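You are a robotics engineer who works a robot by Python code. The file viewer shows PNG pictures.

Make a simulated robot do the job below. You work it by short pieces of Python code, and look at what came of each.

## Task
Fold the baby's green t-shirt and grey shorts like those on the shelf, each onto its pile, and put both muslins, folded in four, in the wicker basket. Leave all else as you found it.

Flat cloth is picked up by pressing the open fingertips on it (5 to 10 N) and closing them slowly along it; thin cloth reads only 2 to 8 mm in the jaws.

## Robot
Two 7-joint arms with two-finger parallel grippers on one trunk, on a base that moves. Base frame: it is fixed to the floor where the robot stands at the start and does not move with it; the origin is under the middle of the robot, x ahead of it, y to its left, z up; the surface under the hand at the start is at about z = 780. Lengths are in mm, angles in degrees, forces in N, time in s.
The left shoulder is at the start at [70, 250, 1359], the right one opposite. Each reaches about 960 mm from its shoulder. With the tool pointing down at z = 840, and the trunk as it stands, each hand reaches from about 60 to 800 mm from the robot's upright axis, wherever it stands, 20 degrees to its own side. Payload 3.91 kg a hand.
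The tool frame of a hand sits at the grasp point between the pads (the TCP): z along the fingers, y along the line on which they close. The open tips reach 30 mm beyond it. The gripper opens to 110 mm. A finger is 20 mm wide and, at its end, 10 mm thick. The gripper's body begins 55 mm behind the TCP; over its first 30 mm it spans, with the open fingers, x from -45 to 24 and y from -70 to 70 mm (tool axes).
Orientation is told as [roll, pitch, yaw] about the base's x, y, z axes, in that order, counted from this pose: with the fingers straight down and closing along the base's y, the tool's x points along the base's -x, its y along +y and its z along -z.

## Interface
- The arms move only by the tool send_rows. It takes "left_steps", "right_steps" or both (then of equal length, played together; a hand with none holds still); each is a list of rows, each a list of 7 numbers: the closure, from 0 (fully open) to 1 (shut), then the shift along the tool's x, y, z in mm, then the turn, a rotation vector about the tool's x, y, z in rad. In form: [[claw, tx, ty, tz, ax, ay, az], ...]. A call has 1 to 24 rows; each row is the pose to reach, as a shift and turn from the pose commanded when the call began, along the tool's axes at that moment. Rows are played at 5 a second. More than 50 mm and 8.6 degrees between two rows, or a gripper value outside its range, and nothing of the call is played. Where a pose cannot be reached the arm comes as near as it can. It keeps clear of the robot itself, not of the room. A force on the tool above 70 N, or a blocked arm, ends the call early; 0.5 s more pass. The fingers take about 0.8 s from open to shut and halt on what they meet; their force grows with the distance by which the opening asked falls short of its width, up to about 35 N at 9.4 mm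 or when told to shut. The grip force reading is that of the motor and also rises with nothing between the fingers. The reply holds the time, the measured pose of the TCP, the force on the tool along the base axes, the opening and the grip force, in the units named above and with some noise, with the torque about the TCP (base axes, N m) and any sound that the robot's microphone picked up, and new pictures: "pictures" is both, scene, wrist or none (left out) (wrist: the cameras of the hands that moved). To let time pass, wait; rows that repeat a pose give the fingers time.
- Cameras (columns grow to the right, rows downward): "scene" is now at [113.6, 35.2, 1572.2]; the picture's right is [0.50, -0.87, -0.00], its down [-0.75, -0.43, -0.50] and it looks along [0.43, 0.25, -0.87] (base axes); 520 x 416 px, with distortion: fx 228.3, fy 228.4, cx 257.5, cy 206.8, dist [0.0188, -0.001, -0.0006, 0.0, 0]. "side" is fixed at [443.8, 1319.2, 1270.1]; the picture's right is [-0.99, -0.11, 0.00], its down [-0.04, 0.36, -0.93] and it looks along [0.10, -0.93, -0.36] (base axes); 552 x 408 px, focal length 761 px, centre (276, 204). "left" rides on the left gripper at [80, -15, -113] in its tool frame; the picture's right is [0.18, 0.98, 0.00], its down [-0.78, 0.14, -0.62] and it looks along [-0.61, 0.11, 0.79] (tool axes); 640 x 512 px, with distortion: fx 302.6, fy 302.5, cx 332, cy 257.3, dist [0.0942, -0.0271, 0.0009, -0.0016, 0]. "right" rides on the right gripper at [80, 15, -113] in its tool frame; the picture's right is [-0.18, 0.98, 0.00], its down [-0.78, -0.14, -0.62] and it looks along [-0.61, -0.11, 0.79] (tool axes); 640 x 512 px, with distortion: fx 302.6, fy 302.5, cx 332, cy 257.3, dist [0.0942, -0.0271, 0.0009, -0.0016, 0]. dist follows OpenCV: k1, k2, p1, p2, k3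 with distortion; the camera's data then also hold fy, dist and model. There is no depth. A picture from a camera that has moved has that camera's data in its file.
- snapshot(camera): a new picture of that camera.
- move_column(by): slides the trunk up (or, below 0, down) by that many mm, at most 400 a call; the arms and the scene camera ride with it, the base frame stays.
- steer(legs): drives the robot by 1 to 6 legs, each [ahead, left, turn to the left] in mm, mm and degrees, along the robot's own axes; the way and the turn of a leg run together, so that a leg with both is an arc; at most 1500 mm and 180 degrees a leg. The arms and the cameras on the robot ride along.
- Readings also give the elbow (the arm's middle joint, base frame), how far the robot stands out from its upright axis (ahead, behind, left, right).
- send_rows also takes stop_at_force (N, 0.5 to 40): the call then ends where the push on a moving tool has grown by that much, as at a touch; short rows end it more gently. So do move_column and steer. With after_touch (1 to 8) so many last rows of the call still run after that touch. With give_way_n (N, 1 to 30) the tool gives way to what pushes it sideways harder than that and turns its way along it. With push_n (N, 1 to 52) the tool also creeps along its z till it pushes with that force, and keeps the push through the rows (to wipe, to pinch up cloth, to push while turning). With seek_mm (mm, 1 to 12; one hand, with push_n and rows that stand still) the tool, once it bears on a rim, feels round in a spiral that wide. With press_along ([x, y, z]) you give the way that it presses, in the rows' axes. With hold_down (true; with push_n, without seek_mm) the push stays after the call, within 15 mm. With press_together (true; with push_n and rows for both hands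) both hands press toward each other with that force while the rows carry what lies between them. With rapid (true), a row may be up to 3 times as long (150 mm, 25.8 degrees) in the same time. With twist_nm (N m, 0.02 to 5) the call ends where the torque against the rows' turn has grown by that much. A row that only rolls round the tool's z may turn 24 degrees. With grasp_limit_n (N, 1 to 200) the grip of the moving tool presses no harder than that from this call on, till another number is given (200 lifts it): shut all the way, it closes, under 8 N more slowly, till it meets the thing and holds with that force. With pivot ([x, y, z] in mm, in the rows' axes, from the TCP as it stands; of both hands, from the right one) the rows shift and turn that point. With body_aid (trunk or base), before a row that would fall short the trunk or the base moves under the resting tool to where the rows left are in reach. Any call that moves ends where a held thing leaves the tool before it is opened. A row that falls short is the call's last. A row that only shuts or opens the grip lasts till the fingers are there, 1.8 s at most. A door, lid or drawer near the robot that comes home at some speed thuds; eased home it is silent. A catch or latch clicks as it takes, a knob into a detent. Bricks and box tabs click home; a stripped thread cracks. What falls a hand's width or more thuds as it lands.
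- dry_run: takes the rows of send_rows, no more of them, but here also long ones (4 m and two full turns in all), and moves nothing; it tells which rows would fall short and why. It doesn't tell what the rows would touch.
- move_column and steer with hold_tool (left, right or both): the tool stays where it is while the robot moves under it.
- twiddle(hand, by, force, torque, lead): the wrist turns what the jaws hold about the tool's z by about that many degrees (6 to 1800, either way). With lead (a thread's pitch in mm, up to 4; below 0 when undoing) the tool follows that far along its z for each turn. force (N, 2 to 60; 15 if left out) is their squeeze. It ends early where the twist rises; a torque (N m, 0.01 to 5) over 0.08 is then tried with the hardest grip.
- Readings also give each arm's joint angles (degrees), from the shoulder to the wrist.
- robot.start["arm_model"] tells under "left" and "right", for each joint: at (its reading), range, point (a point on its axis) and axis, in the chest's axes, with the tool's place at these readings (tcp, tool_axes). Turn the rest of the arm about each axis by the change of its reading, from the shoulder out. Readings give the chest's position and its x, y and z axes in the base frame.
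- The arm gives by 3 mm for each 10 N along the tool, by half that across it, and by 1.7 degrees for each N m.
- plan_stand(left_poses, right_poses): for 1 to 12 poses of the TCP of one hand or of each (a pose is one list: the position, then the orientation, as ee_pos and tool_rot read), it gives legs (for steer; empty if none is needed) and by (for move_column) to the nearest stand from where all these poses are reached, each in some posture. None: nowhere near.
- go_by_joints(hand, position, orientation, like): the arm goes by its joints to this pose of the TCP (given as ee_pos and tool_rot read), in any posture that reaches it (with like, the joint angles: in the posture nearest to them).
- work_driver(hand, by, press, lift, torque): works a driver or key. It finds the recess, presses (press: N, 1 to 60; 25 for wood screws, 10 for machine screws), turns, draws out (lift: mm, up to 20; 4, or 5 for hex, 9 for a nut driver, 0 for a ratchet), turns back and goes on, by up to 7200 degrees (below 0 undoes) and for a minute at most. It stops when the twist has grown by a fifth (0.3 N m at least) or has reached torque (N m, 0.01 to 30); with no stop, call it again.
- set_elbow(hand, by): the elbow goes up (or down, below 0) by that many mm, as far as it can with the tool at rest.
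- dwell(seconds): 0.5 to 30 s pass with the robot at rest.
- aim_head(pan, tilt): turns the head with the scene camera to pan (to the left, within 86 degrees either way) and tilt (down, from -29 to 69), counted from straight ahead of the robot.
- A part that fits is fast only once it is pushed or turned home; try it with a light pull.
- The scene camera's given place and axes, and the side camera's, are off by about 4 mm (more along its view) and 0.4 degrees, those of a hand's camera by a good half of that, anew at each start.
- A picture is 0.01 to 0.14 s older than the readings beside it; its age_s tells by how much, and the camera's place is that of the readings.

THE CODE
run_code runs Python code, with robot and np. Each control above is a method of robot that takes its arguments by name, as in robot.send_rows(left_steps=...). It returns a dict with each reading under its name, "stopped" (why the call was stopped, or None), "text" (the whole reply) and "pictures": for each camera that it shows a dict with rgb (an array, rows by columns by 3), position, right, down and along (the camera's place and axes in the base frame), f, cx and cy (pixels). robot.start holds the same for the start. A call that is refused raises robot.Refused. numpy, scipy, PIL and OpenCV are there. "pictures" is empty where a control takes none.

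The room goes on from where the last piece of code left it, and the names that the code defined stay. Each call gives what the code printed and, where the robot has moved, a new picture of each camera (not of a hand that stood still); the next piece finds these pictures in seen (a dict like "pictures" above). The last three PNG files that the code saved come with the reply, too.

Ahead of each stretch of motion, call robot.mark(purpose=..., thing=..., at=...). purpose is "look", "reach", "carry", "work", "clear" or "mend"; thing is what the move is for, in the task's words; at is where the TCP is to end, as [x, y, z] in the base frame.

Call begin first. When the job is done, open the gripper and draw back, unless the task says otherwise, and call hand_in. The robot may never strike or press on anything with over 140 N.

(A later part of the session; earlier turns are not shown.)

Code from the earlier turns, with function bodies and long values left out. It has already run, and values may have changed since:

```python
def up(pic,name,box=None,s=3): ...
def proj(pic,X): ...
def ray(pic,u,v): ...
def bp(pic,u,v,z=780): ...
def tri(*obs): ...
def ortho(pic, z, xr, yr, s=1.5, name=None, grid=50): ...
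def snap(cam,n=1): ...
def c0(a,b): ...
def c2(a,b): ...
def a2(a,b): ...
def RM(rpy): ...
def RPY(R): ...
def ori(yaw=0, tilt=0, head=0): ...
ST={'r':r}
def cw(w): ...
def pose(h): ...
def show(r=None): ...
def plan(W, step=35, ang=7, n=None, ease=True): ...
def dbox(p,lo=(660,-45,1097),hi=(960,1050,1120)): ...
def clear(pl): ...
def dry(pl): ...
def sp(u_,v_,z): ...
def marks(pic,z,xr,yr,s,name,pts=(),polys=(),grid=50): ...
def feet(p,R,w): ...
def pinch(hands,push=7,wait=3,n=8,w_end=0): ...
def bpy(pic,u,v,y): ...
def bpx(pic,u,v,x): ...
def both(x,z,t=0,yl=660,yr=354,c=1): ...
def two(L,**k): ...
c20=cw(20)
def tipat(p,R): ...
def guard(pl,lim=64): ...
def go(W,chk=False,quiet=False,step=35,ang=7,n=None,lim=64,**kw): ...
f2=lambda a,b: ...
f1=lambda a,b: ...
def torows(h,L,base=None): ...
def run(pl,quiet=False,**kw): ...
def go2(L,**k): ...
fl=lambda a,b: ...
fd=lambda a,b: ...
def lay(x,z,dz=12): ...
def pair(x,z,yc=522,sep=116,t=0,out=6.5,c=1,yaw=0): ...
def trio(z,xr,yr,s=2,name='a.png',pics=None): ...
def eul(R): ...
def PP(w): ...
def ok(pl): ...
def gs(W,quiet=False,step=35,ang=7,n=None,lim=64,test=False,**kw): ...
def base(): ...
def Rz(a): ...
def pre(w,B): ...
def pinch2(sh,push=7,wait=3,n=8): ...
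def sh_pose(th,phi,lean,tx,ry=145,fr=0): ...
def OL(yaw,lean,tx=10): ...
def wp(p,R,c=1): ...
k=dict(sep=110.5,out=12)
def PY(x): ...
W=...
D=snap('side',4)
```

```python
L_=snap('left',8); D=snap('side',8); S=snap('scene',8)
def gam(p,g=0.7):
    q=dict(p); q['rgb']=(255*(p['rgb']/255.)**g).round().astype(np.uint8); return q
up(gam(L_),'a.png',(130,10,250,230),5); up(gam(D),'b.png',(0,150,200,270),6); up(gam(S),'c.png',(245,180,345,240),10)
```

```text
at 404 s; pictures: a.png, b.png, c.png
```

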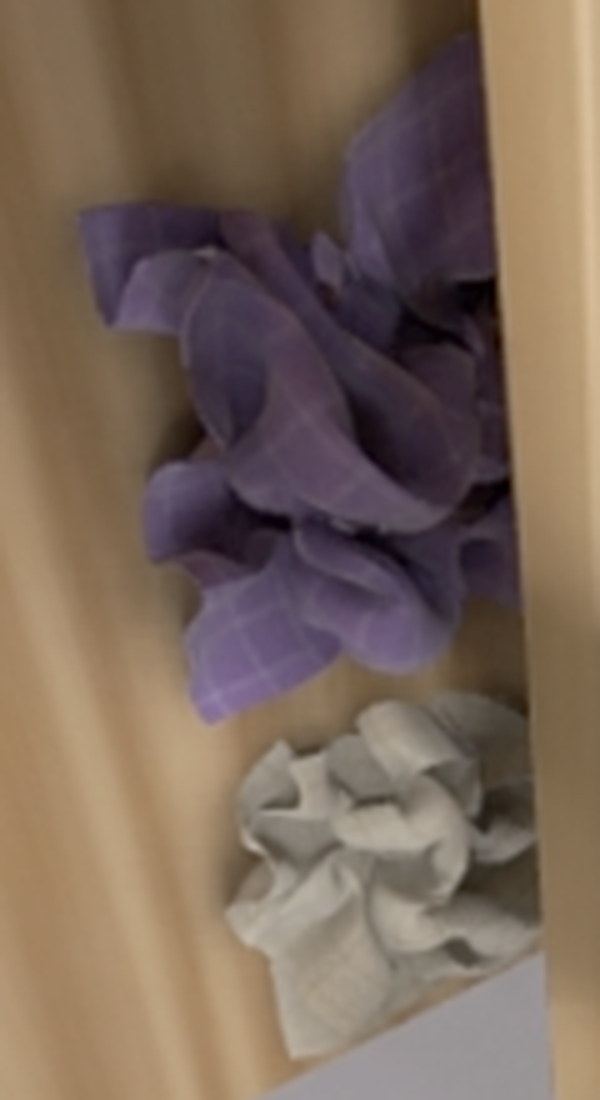

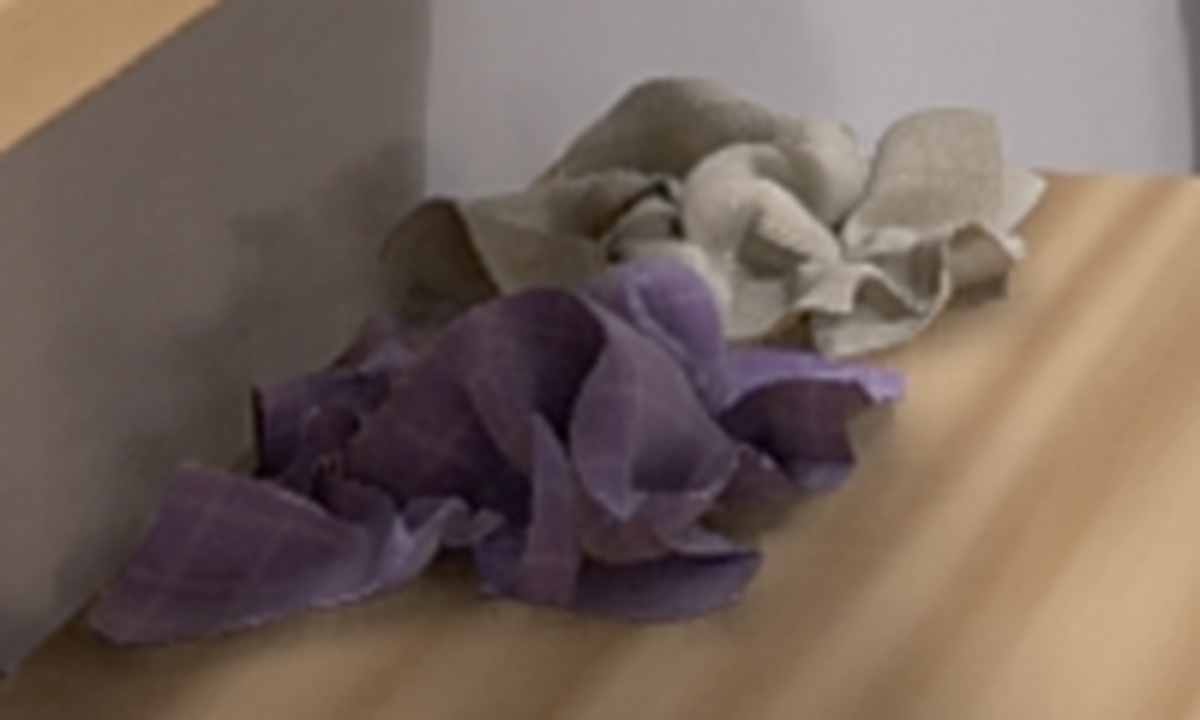

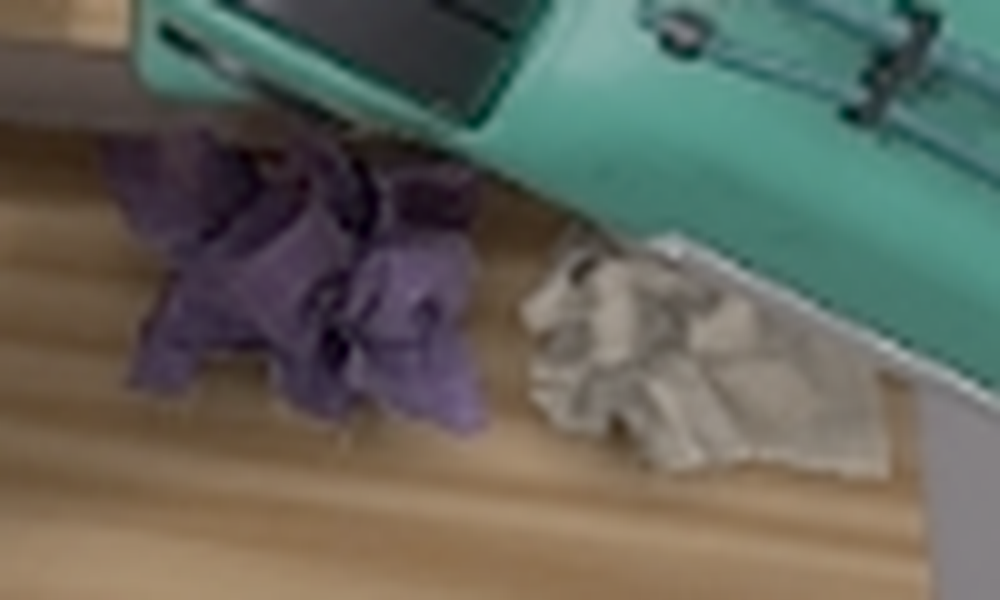

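```python
robot.mark(purpose="reach",thing="purple muslin",at=[770,310,830])
c36=cw(36)
gs([pair(570,1170,yc=300,t=48,c=c36,sep=170,out=10),pair(560,1060,yc=250,t=40,c=c36,sep=200,out=8)],step=34,quiet=True)
r=robot.move_column(by=-130); ST['r']=r
gs([pair(700,885,yc=240,t=38,c=c36,sep=220,out=8)],step=34)
L_=snap('left',6); R_=snap('right',6); S=snap('scene',6)
trio(795,(740,970),(100,400),s=2,pics=[gam(S),gam(L_),gam(R_)])
up(gam(L_),'b.png',(270,0,560,300),3.5); up(gam(R_),'c.png',(80,0,370,300),3.5)
```

```text
left rows 8 wrist-shelf 263 cam-shelf 198 body-shelf 109 | min z cam 1150 body 1077 tips 1041
right rows 8 wrist-shelf 263 cam-shelf 198 body-shelf 109 | min z cam 1150 body 1077 tips 1041
left rows 6 wrist-shelf 102 cam-shelf 129 body-shelf 45 | min z cam 979 body 906 tips 867
right rows 6 wrist-shelf 102 cam-shelf 129 body-shelf 45 | min z cam 979 body 906 tips 867
t 410.5 stopped: None chest z 1229.4
  left [681.8, 354.3, 907.5] [38.1, -6.4, -94.9] F [0.5, -0.1, -0.2] w 36.1 g 0.0 elb [381.0, 694.0, 1138.9] J [74.0, 40.0, -94.0, 100.0, 40.0, -57.0, -16.0]
  right [682.4, 124.7, 907.6] [-38.4, -6.1, 94.8] F [-0.5, 0.7, -1.6] w 34.6 g 0.0 elb [357.9, -206.2, 1003.2] J [50.0, 26.0, -62.0, 97.0, 27.0, -73.0, -32.0]
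  > left joints allow a turn about the tool's z of: [200.0, -260.0]
  > right joints allow a turn about the tool's z of: [170.0, -200.0]
at 410 s; pictures: scene, right, left, side, a.png, b.png, c.png
```

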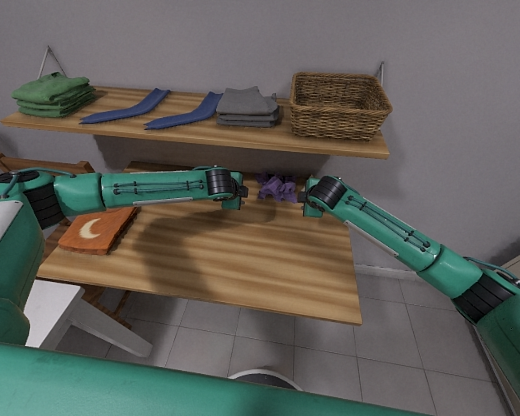

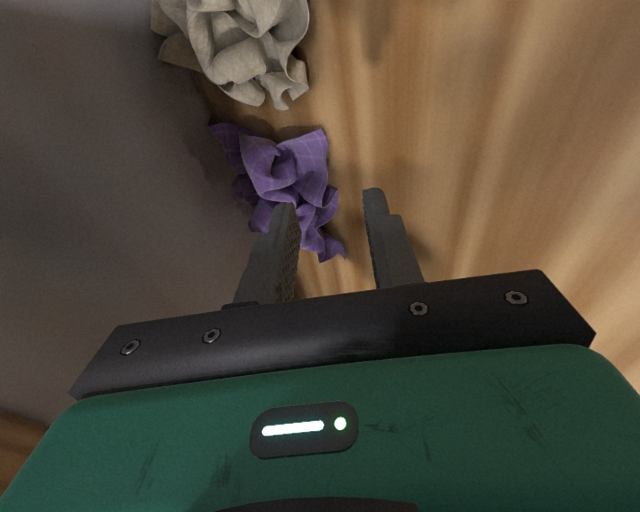

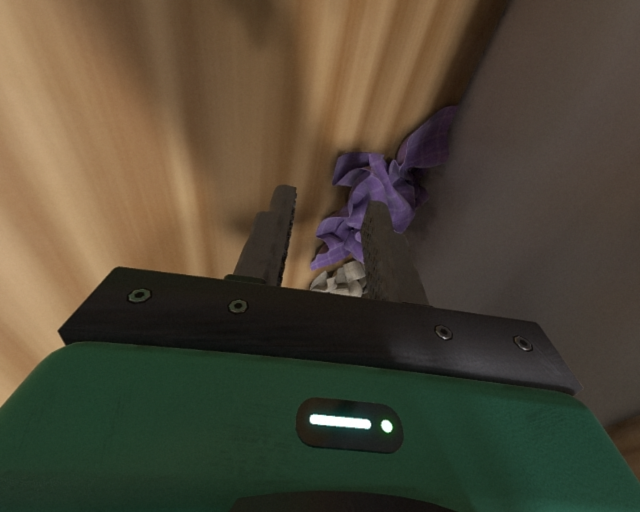

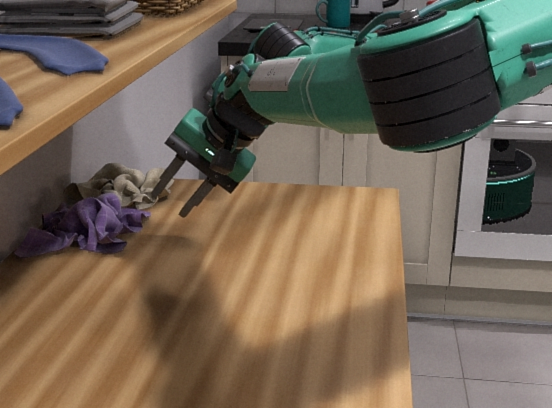

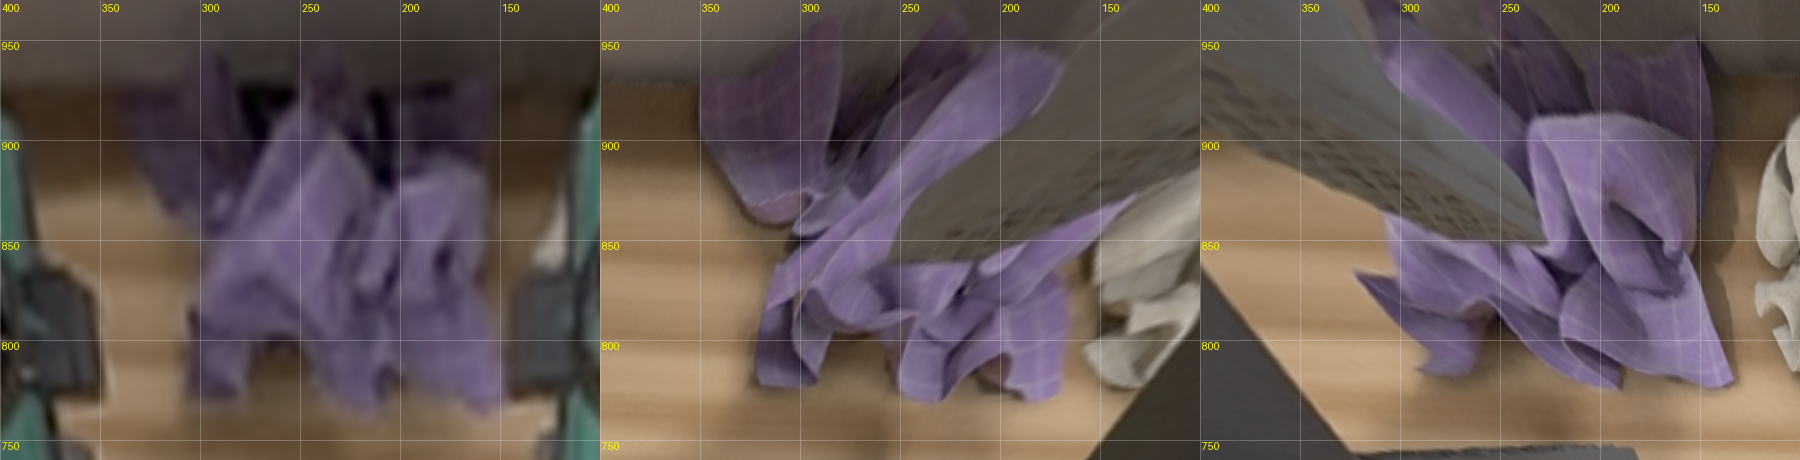

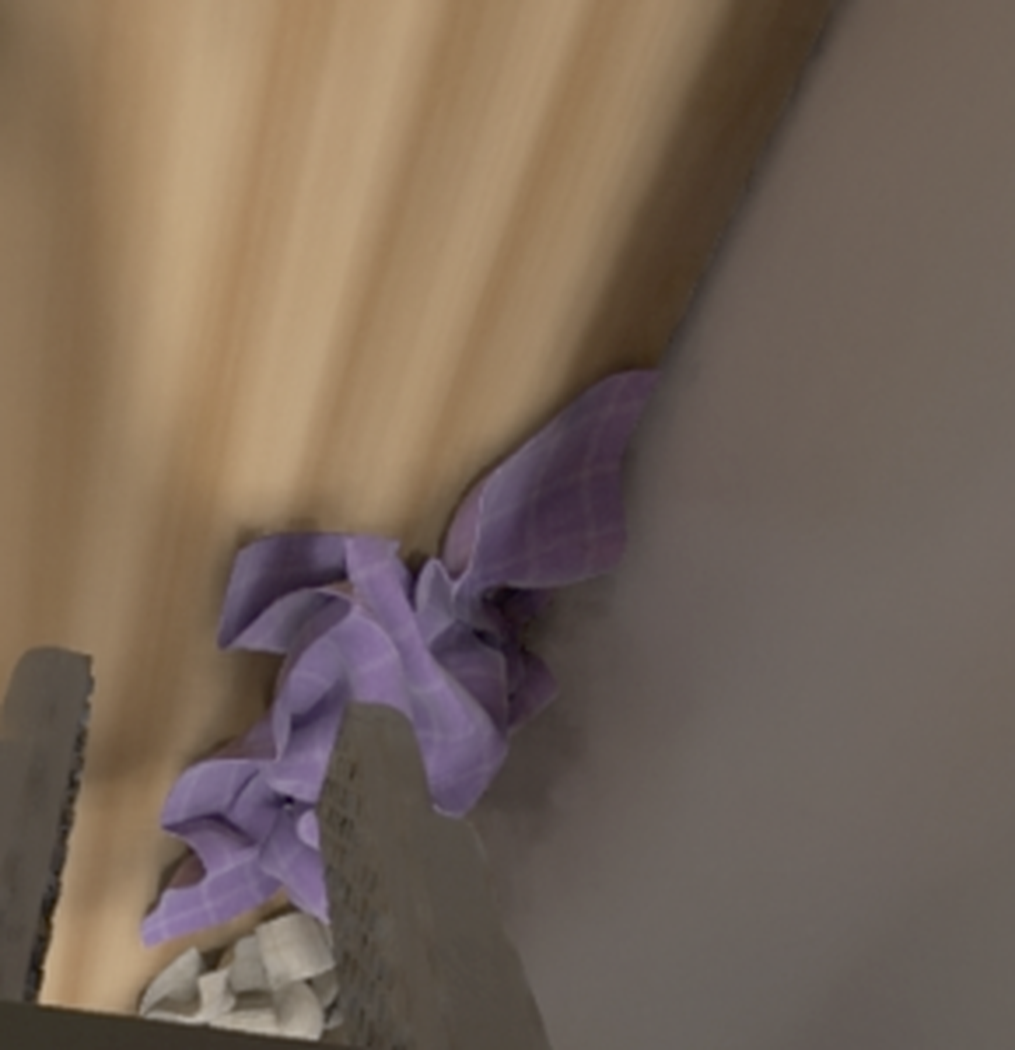

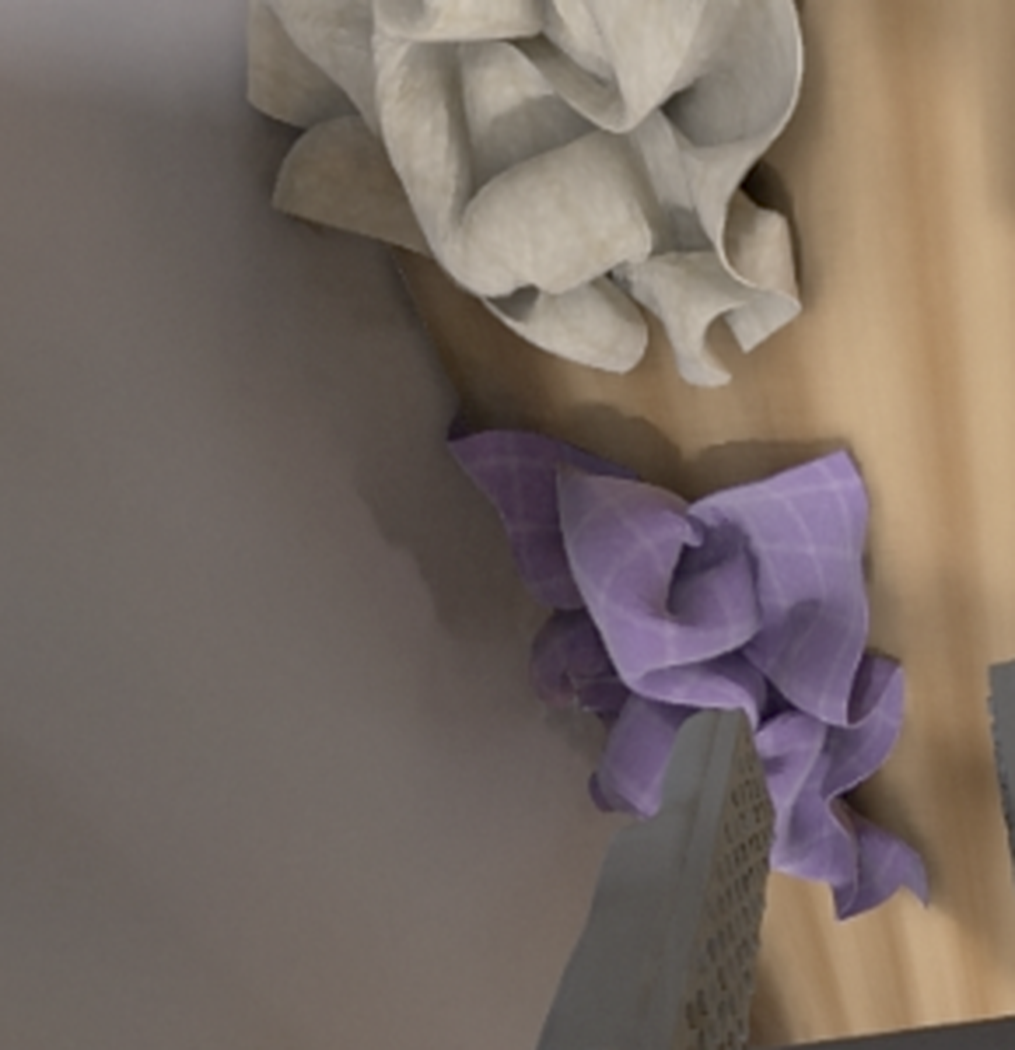

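```python
print('NL',tri((L_,340,156.6),(R_,345.1,258.6)))
print('NL fold',tri((L_,333.4,184.3),(R_,339,240)))
print('NR',tri((L_,312.3,270),(R_,321.4,129.1)))
D=snap('side',8)
up(gam(L_),'a.png',(320,140,400,200),12); up(gam(R_),'b.png',(290,200,360,270),12)
trio(784,(750,860),(110,340),s=2.7,pics=[gam(L_),gam(R_),gam(D)],name='c.png');
```

```text
NL (array([795.5, 309.6, 781. ]), [1.2, 1.2])
NL fold (array([797.5, 277.6, 780.3]), [2.9, 2.9])
NR (array([792.8, 142.7, 778.4]), [1.9, 1.9])
at 410 s; pictures: a.png, b.png, c.png
```

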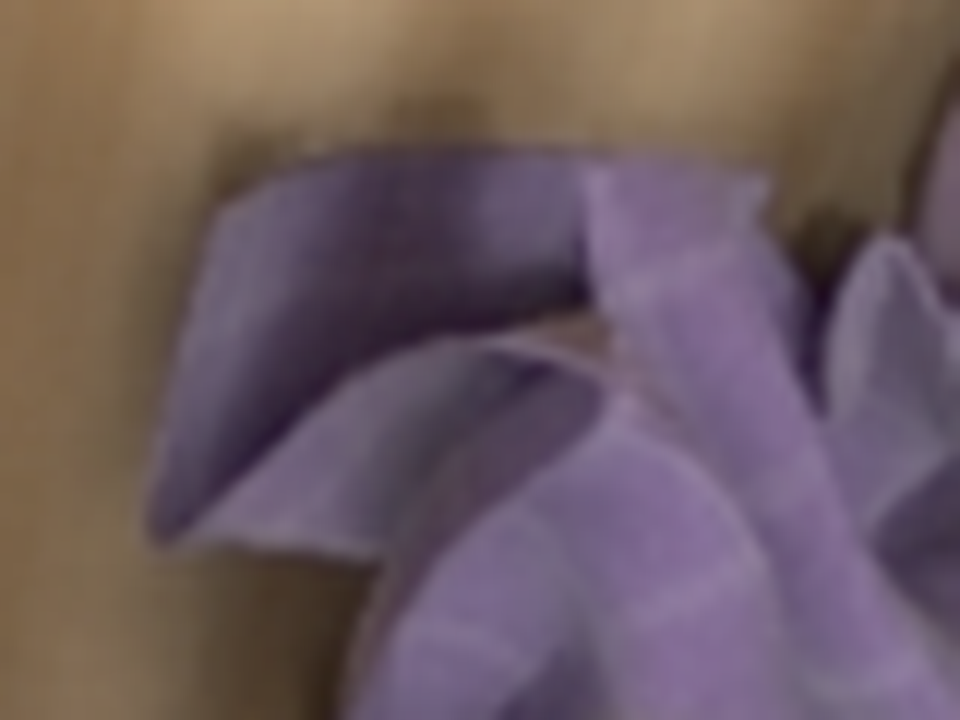

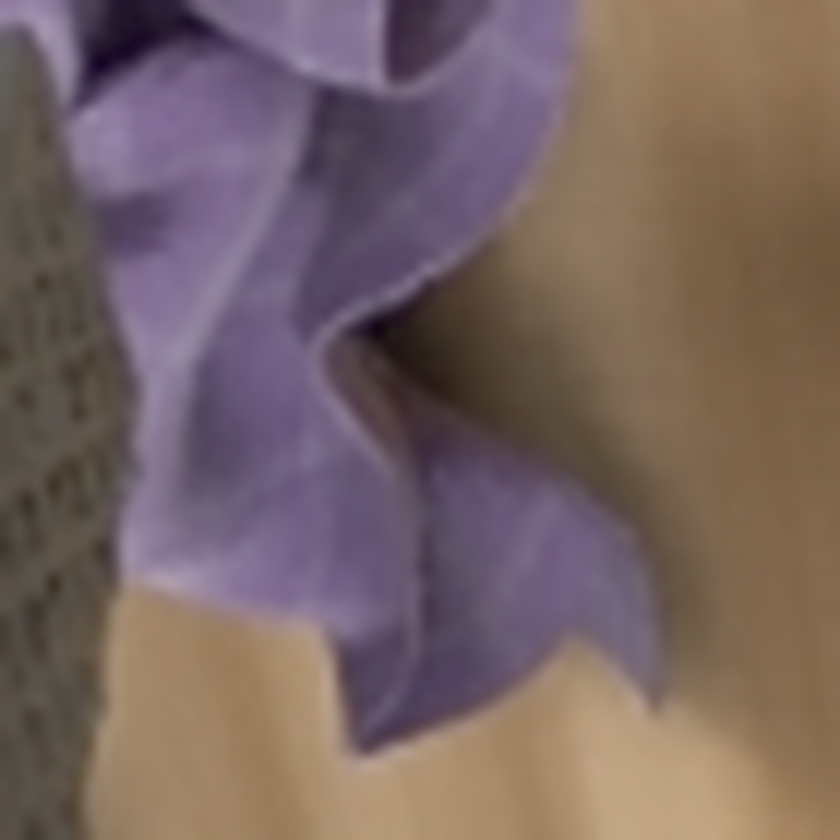

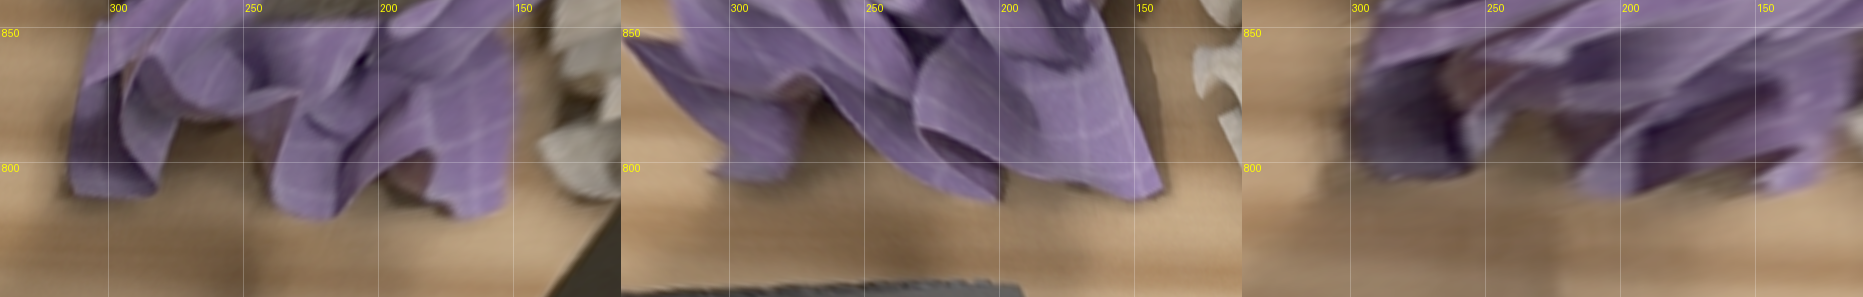

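```python
print('apex',tri((L_,363,169),(R_,319.8,262.7)),tri((L_,370,172),(R_,319.8,262.7)))
r=robot.move_column(by=-170,hold_tool='both'); ST['r']=r; show()
c30,c32=cw(30),cw(32)
Wl=[wp([765,348,825],ori(-90,22,0),c30),wp([798,338,800],ori(-90,4,0),c30),wp([801,332,789],ori(-90),c30),wp([801,305,788],ori(-90),c30)]
Wr=[wp([755,145,835],ori(90,24,0),c32),wp([790,153,815],ori(90,8,0),c32),wp([798,155,803],ori(90,2,0),c32),wp([799,155,792],ori(90),c32)]
pl=gs({'left':Wl,'right':Wr},step=18,ang=6,test=True)
```

```text
apex (array([813.9, 303.8, 802.7]), [5.5, 5.5]) (array([815.9, 303.2, 805.8]), [1.8, 1.8])
t 413.4 stopped: None chest z 1061.8
  left [681.5, 354.6, 909.0] [38.2, -6.4, -94.9] F [0.6, -0.1, -0.2] w 36.1 g 0.0 elb [384.0, 705.8, 1053.0] J [88.0, 42.0, -88.0, 106.0, 57.0, -68.0, -22.0]
  right [681.9, 124.9, 907.7] [-38.3, -6.2, 94.8] F [-0.2, 0.9, -1.4] w 34.6 g 0.0 elb [405.0, -202.1, 908.9] J [64.0, 25.0, -56.0, 103.0, 40.0, -89.0, -34.0]
left rows 12 wrist-shelf 62 cam-shelf 129 body-shelf 52 | min z cam 931 body 873 tips 788
right rows 12 wrist-shelf 59 cam-shelf 130 body-shelf 53 | min z cam 935 body 877 tips 792
Traceback (most recent call last):
  File "code112", line 6, in <module>
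    pl=gs({'left':Wl,'right':Wr},step=18,ang=6,test=True)
  File "code80", line 11, in gs
    pl=plan(W,step=step,ang=ang,n=n); clear(pl); guard(pl,lim)
                                                 ~~~~~^^^^^^^^
  File "code33", line 9, in guard
    assert w>=lim and cm>35 and b>12,(h,w,cm,b)
           ^^^^^^^^^^^^^^^^^^^^^^^^^
AssertionError: ('left', np.float64(61.730552123446294), np.float64(128.92467520972767), np.float64(52.306025024082146))
at 413 s; pictures: scene, side
```

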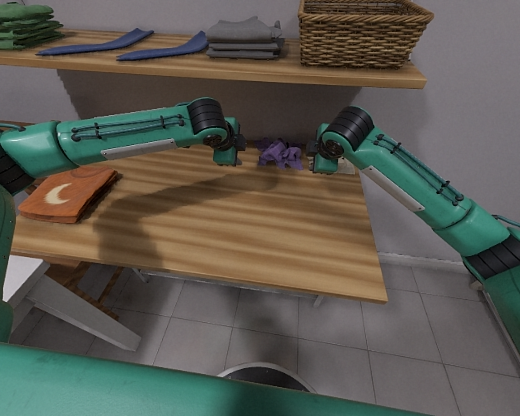

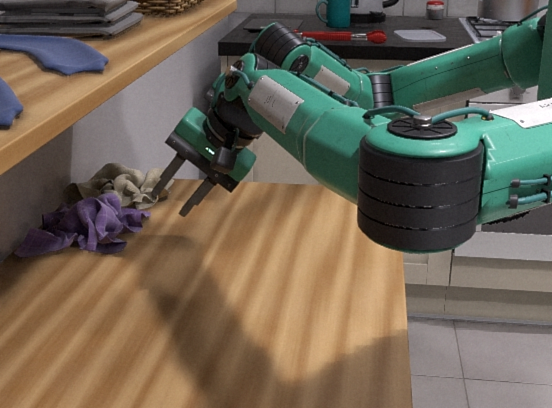

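```python
Wl=[wp([745,348,812],ori(-90,34,0),c30),wp([788,341,794],ori(-90,13,0),c30),wp([801,332,789],ori(-90),c30),wp([801,305,788],ori(-90),c30)]
Wr=[wp([740,145,820],ori(90,35,0),c32),wp([780,154,806],ori(90,17,0),c32),wp([796,155,800],ori(90,4,0),c32),wp([799,155,792],ori(90),c32)]
gs({'left':Wl,'right':Wr},step=18,ang=6)
L_=snap('left',4); R_=snap('right',4)
marks(gam(L_),783,(750,870),(250,370),5,'a.png',polys=[[q[:2] for q in f] for f in feet(*pose('left'),ST['r']['left_grip_width'])],grid=20)
marks(gam(R_),783,(750,870),(100,220),5,'b.png',polys=[[q[:2] for q in f] for f in feet(*pose('right'),ST['r']['right_grip_width'])],grid=20)
```

```text
left rows 13 wrist-shelf 88 cam-shelf 136 body-shelf 57 | min z cam 923 body 845 tips 788
right rows 13 wrist-shelf 78 cam-shelf 136 body-shelf 57 | min z cam 929 body 851 tips 792
t 416.8 stopped: None chest z 1061.8
  left [802.3, 304.7, 816.6] [0.1, 0.1, -89.9] F [0.7, 0.3, 0.1] w 30.2 g 0.1 elb [470.0, 479.0, 1026.1] J [85.0, 6.0, -86.0, 38.0, 83.0, -88.0, -59.0]
  right [800.0, 155.0, 821.5] [0.1, 0.2, 89.8] F [0.2, 0.4, -0.1] w 31.5 g 0.1 elb [462.0, -5.9, 990.1] J [78.0, -3.0, -57.0, 31.0, 54.0, -96.0, -61.0]
  > left joints allow a turn about the tool's z of: [110.0, -230.0]
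  > right joints allow a turn about the tool's z of: [240.0, -110.0]
at 417 s; pictures: scene, right, left, side, a.png, b.png
```

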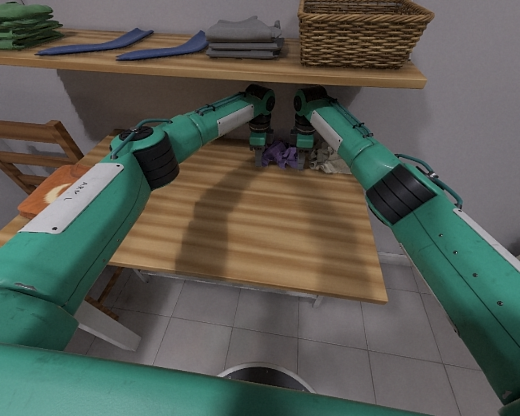

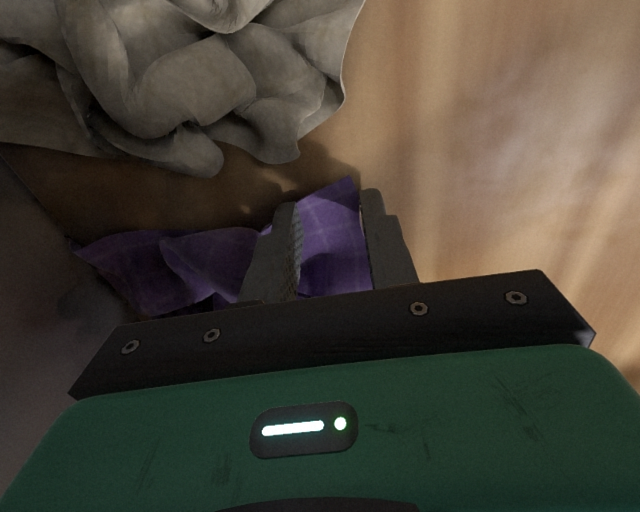

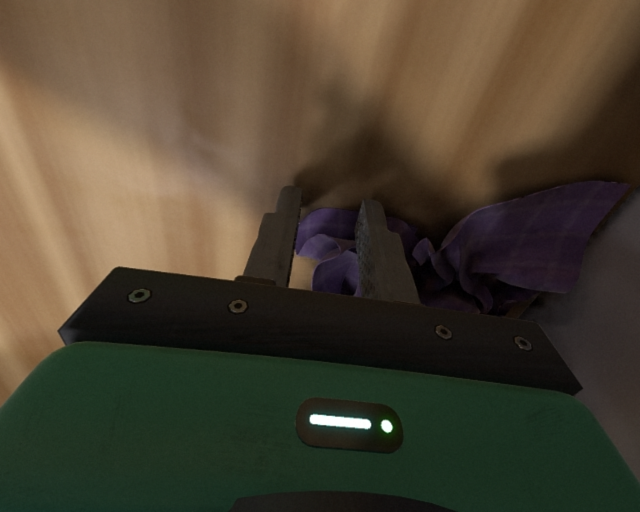

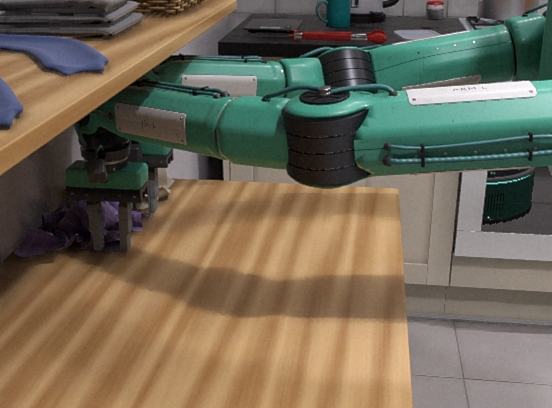

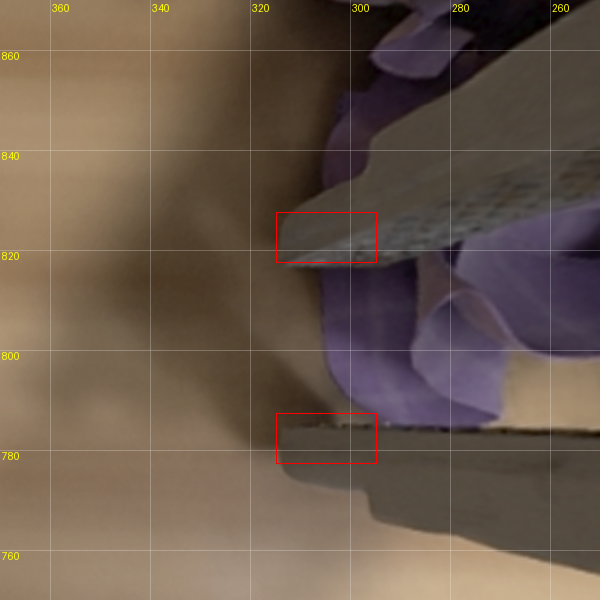

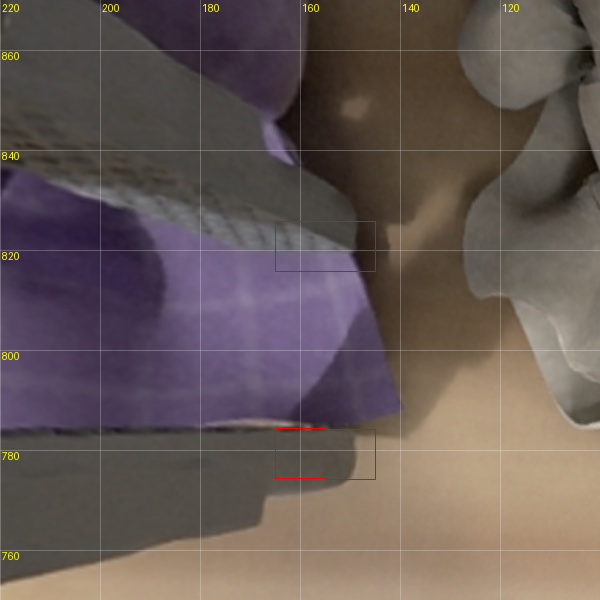

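```python
pinch2({'left':[-3,-6,0],'right':[-3,1,0]},push=6,wait=3,n=7)
L_=snap('left',4); R_=snap('right',4)
up(gam(L_),'a.png',(230,130,480,300),4); up(gam(R_),'b.png',(180,130,430,300),4)
```

```text
t 423.4 stopped: None chest z 1061.9
  left [799.1, 298.9, 810.8] [0.4, 0.1, -89.8] F [1.7, 0.1, 5.3] w 1.3 g 35.1 elb [469.9, 477.9, 1021.0] J [84.0, 6.0, -85.0, 38.0, 82.0, -87.0, -58.0]
  right [796.7, 156.2, 810.4] [0.0, 0.0, 90.1] F [-0.3, -0.6, 7.1] w 1.9 g 35.1 elb [461.0, -8.0, 980.9] J [77.0, -3.0, -56.0, 32.0, 54.0, -95.0, -61.0]
  > left joints allow a turn about the tool's z of: [110.0, -230.0]
  > right joints allow a turn about the tool's z of: [240.0, -110.0]
at 423 s; pictures: scene, right, left, side, a.png, b.png
```

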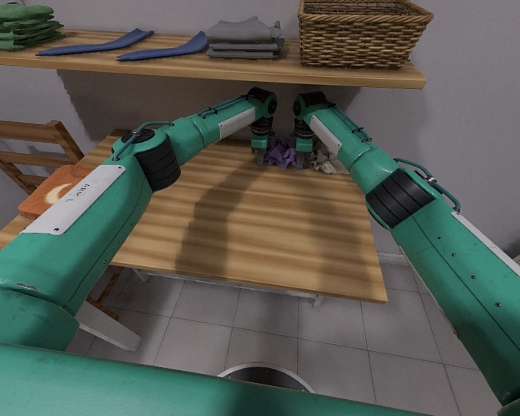

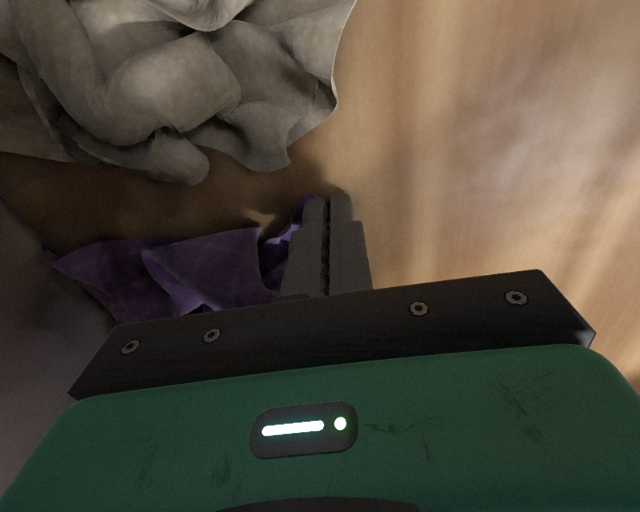

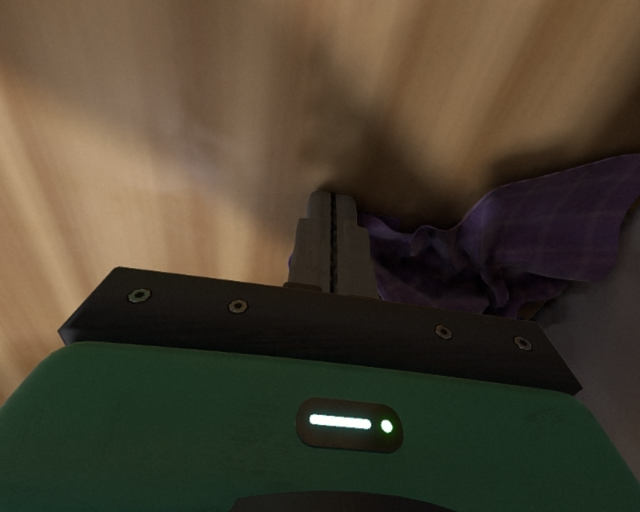

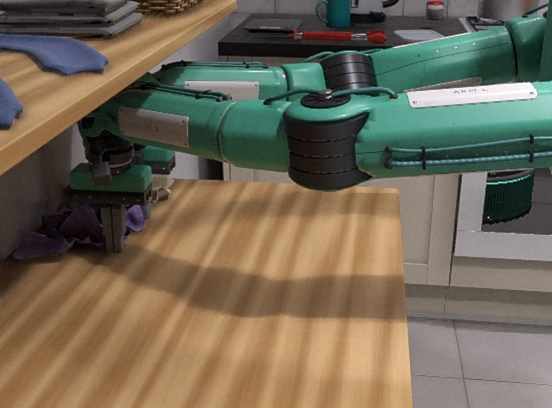

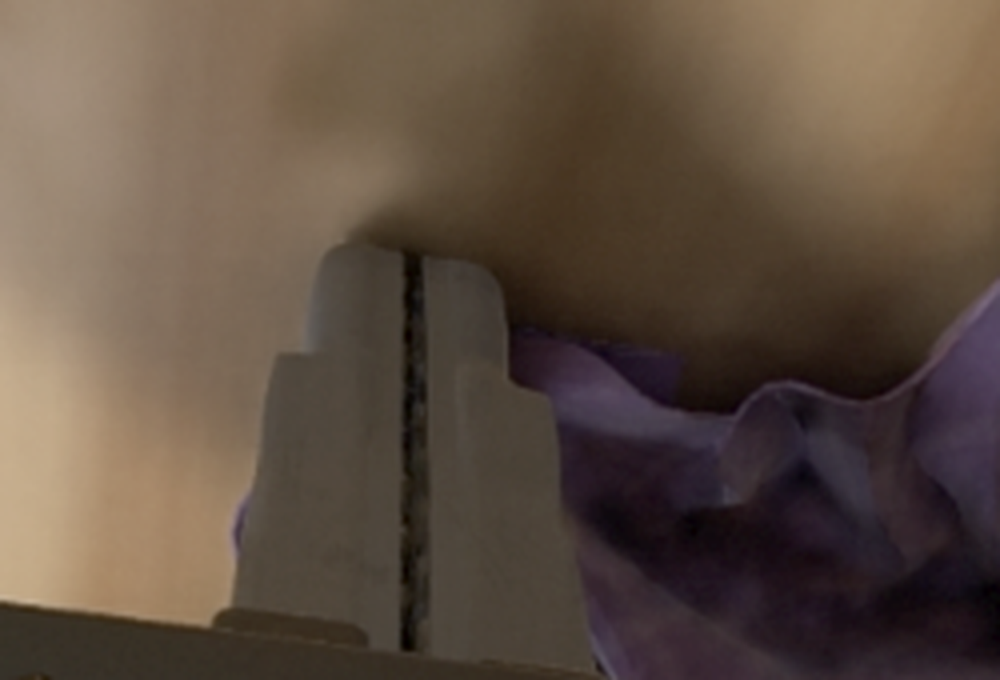

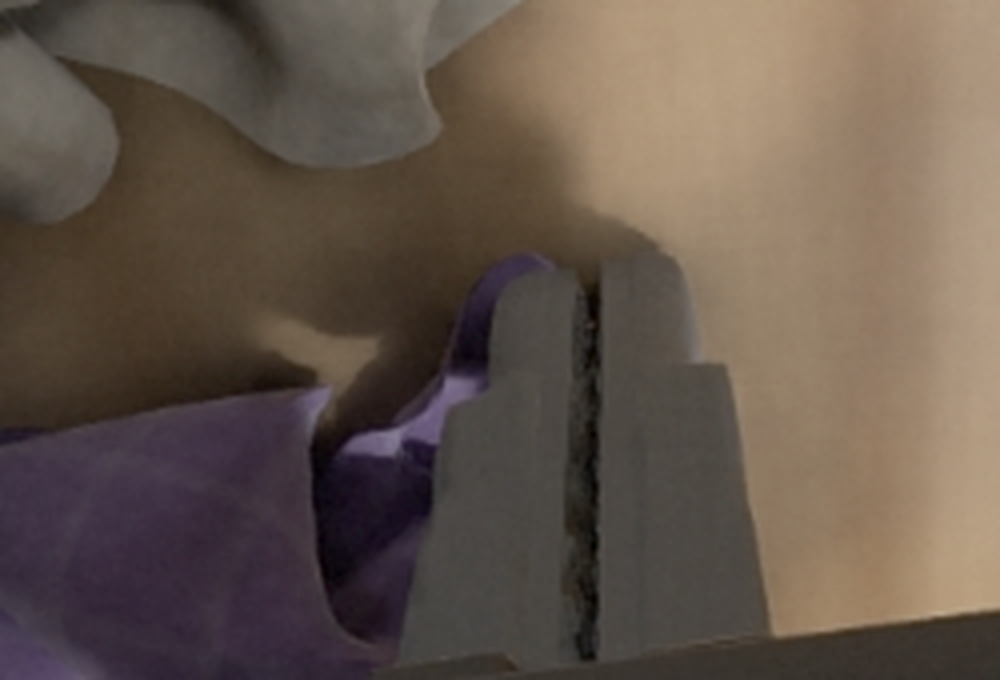

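```python
robot.mark(purpose="work",thing="purple muslin",at=[600,345,860])
W=[pair(794,793,yc=228,sep=144,t=3,out=0),pair(745,805,yc=234,sep=160,t=15,out=2),pair(640,835,yc=250,sep=190,t=28,out=4)]
gs(W,step=24,ang=6)
L_=snap('left',4); R_=snap('right',4); S=snap('scene',4); D=snap('side',4)
up(gam(S),'a.png',(190,100,370,240),6); up(gam(D),'b.png',(0,140,280,300),4)
```

```text
left rows 9 wrist-shelf 78 cam-shelf 157 body-shelf 99 | min z cam 934 body 869 tips 792
right rows 9 wrist-shelf 78 cam-shelf 157 body-shelf 99 | min z cam 934 body 869 tips 792
t 426.4 stopped: None chest z 1059.6
  left [625.1, 347.5, 863.1] [27.7, -3.6, -91.8] F [0.5, -0.5, 0.4] w 1.3 g 34.8 elb [387.2, 701.0, 1026.9] J [84.0, 41.0, -86.0, 111.0, 60.0, -78.0, -19.0]
  right [625.5, 152.7, 861.3] [-28.1, -3.5, 91.8] F [-0.2, 1.0, -1.3] w 1.9 g 34.6 elb [404.0, -172.9, 878.0] J [60.0, 21.0, -57.0, 106.0, 40.0, -100.0, -28.0]
  > left joints allow a turn about the tool's z of: [160.0, -230.0]
  > right joints allow a turn about the tool's z of: [180.0, -160.0]
at 427 s; pictures: scene, right, left, side, a.png, b.png
```

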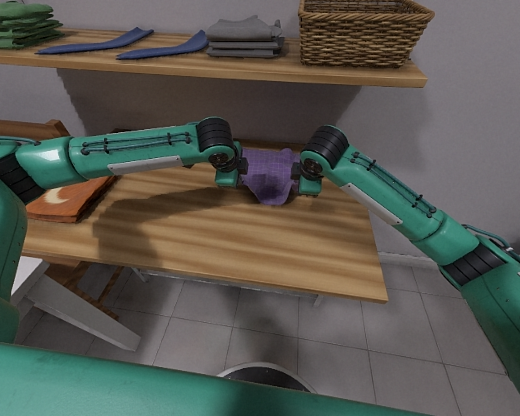

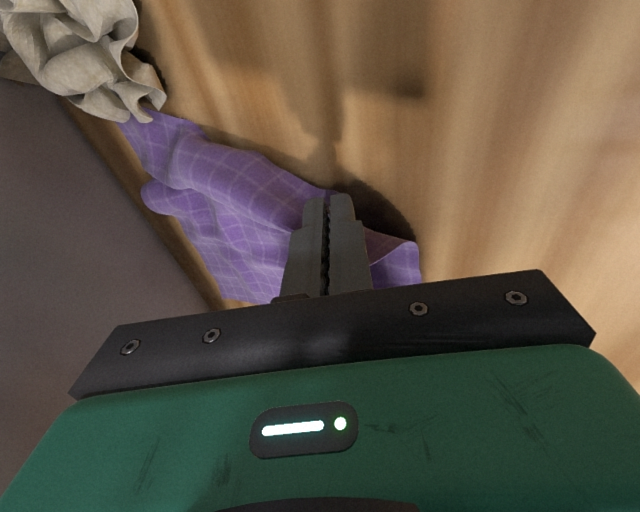

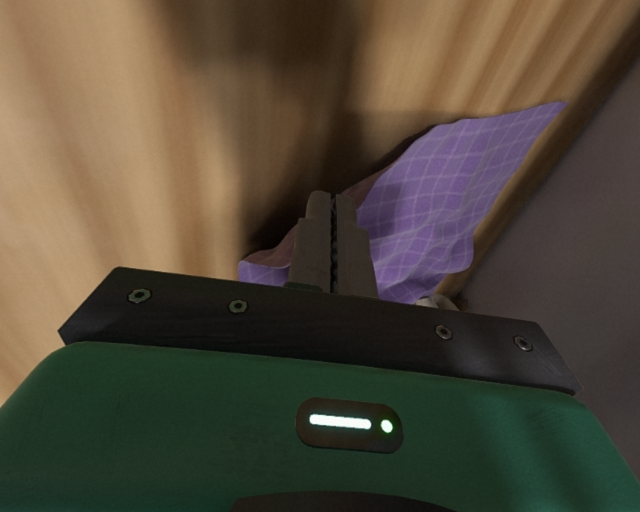

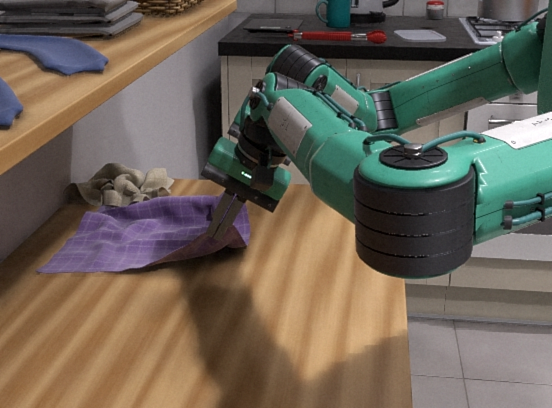

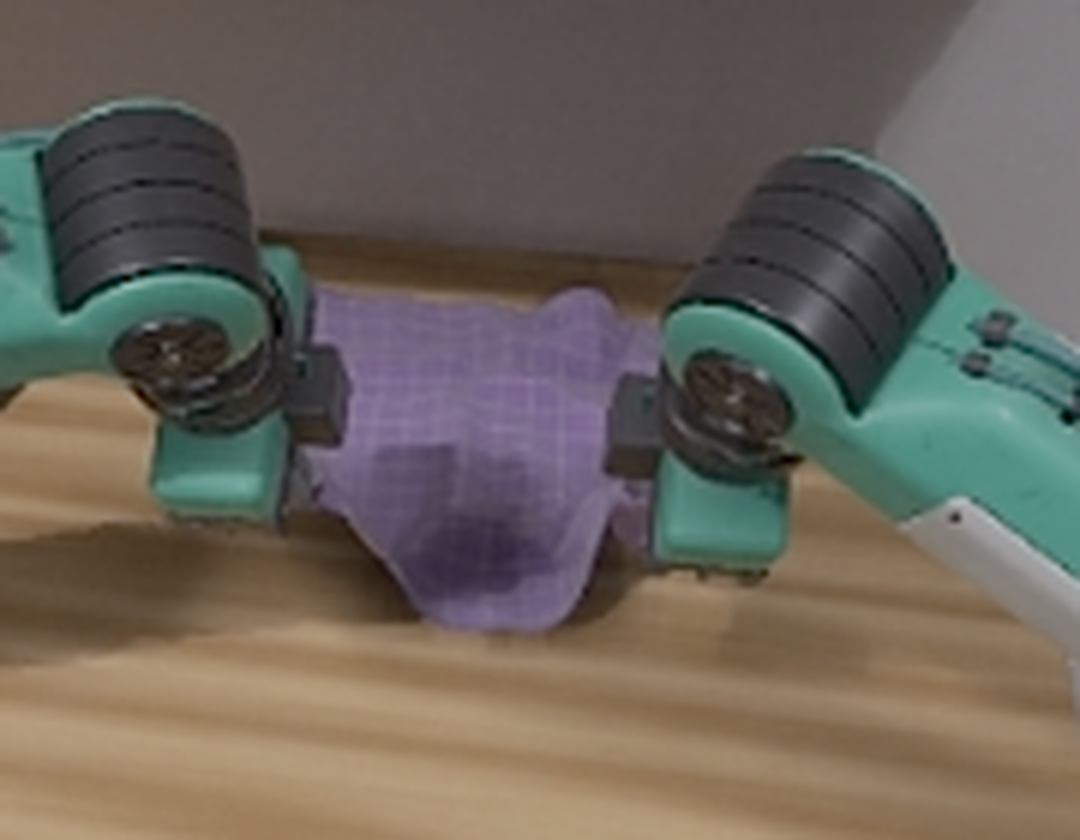

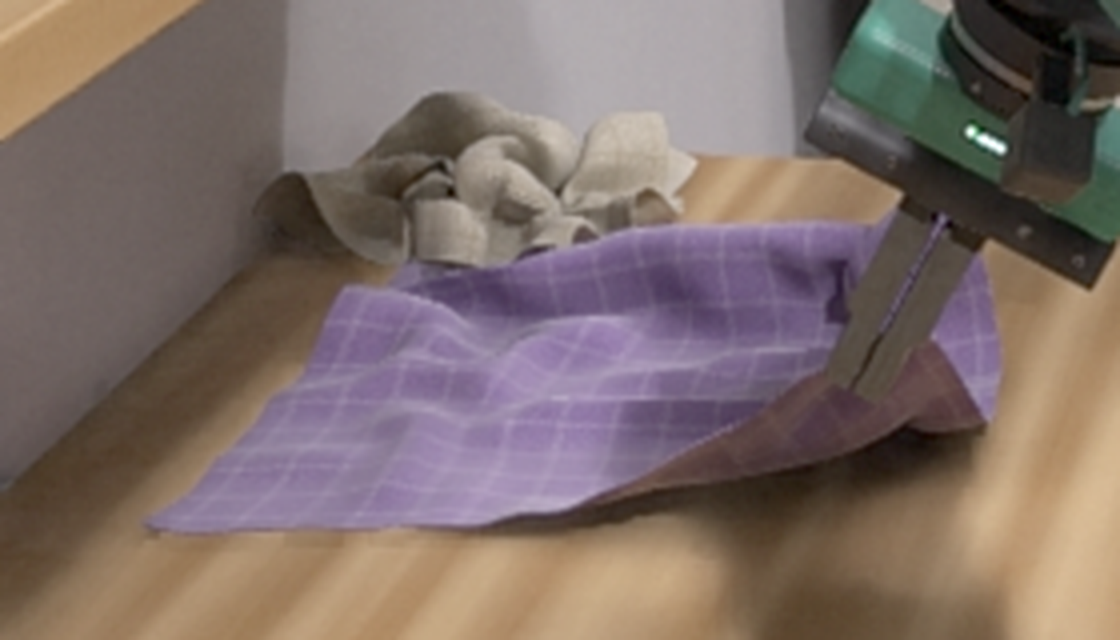

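```python
print(bp(L_,565,101,782).round(),bp(D,37,271,782).round(),bp(R_,119,124,782).round())
trio(784,(560,960),(60,460),s=1.5,pics=[gam(L_),gam(R_),gam(D)]);
```

```text
[890. 387. 782.] [896. 367. 782.] [884. 132. 782.]
at 427 s; pictures: a.png
```

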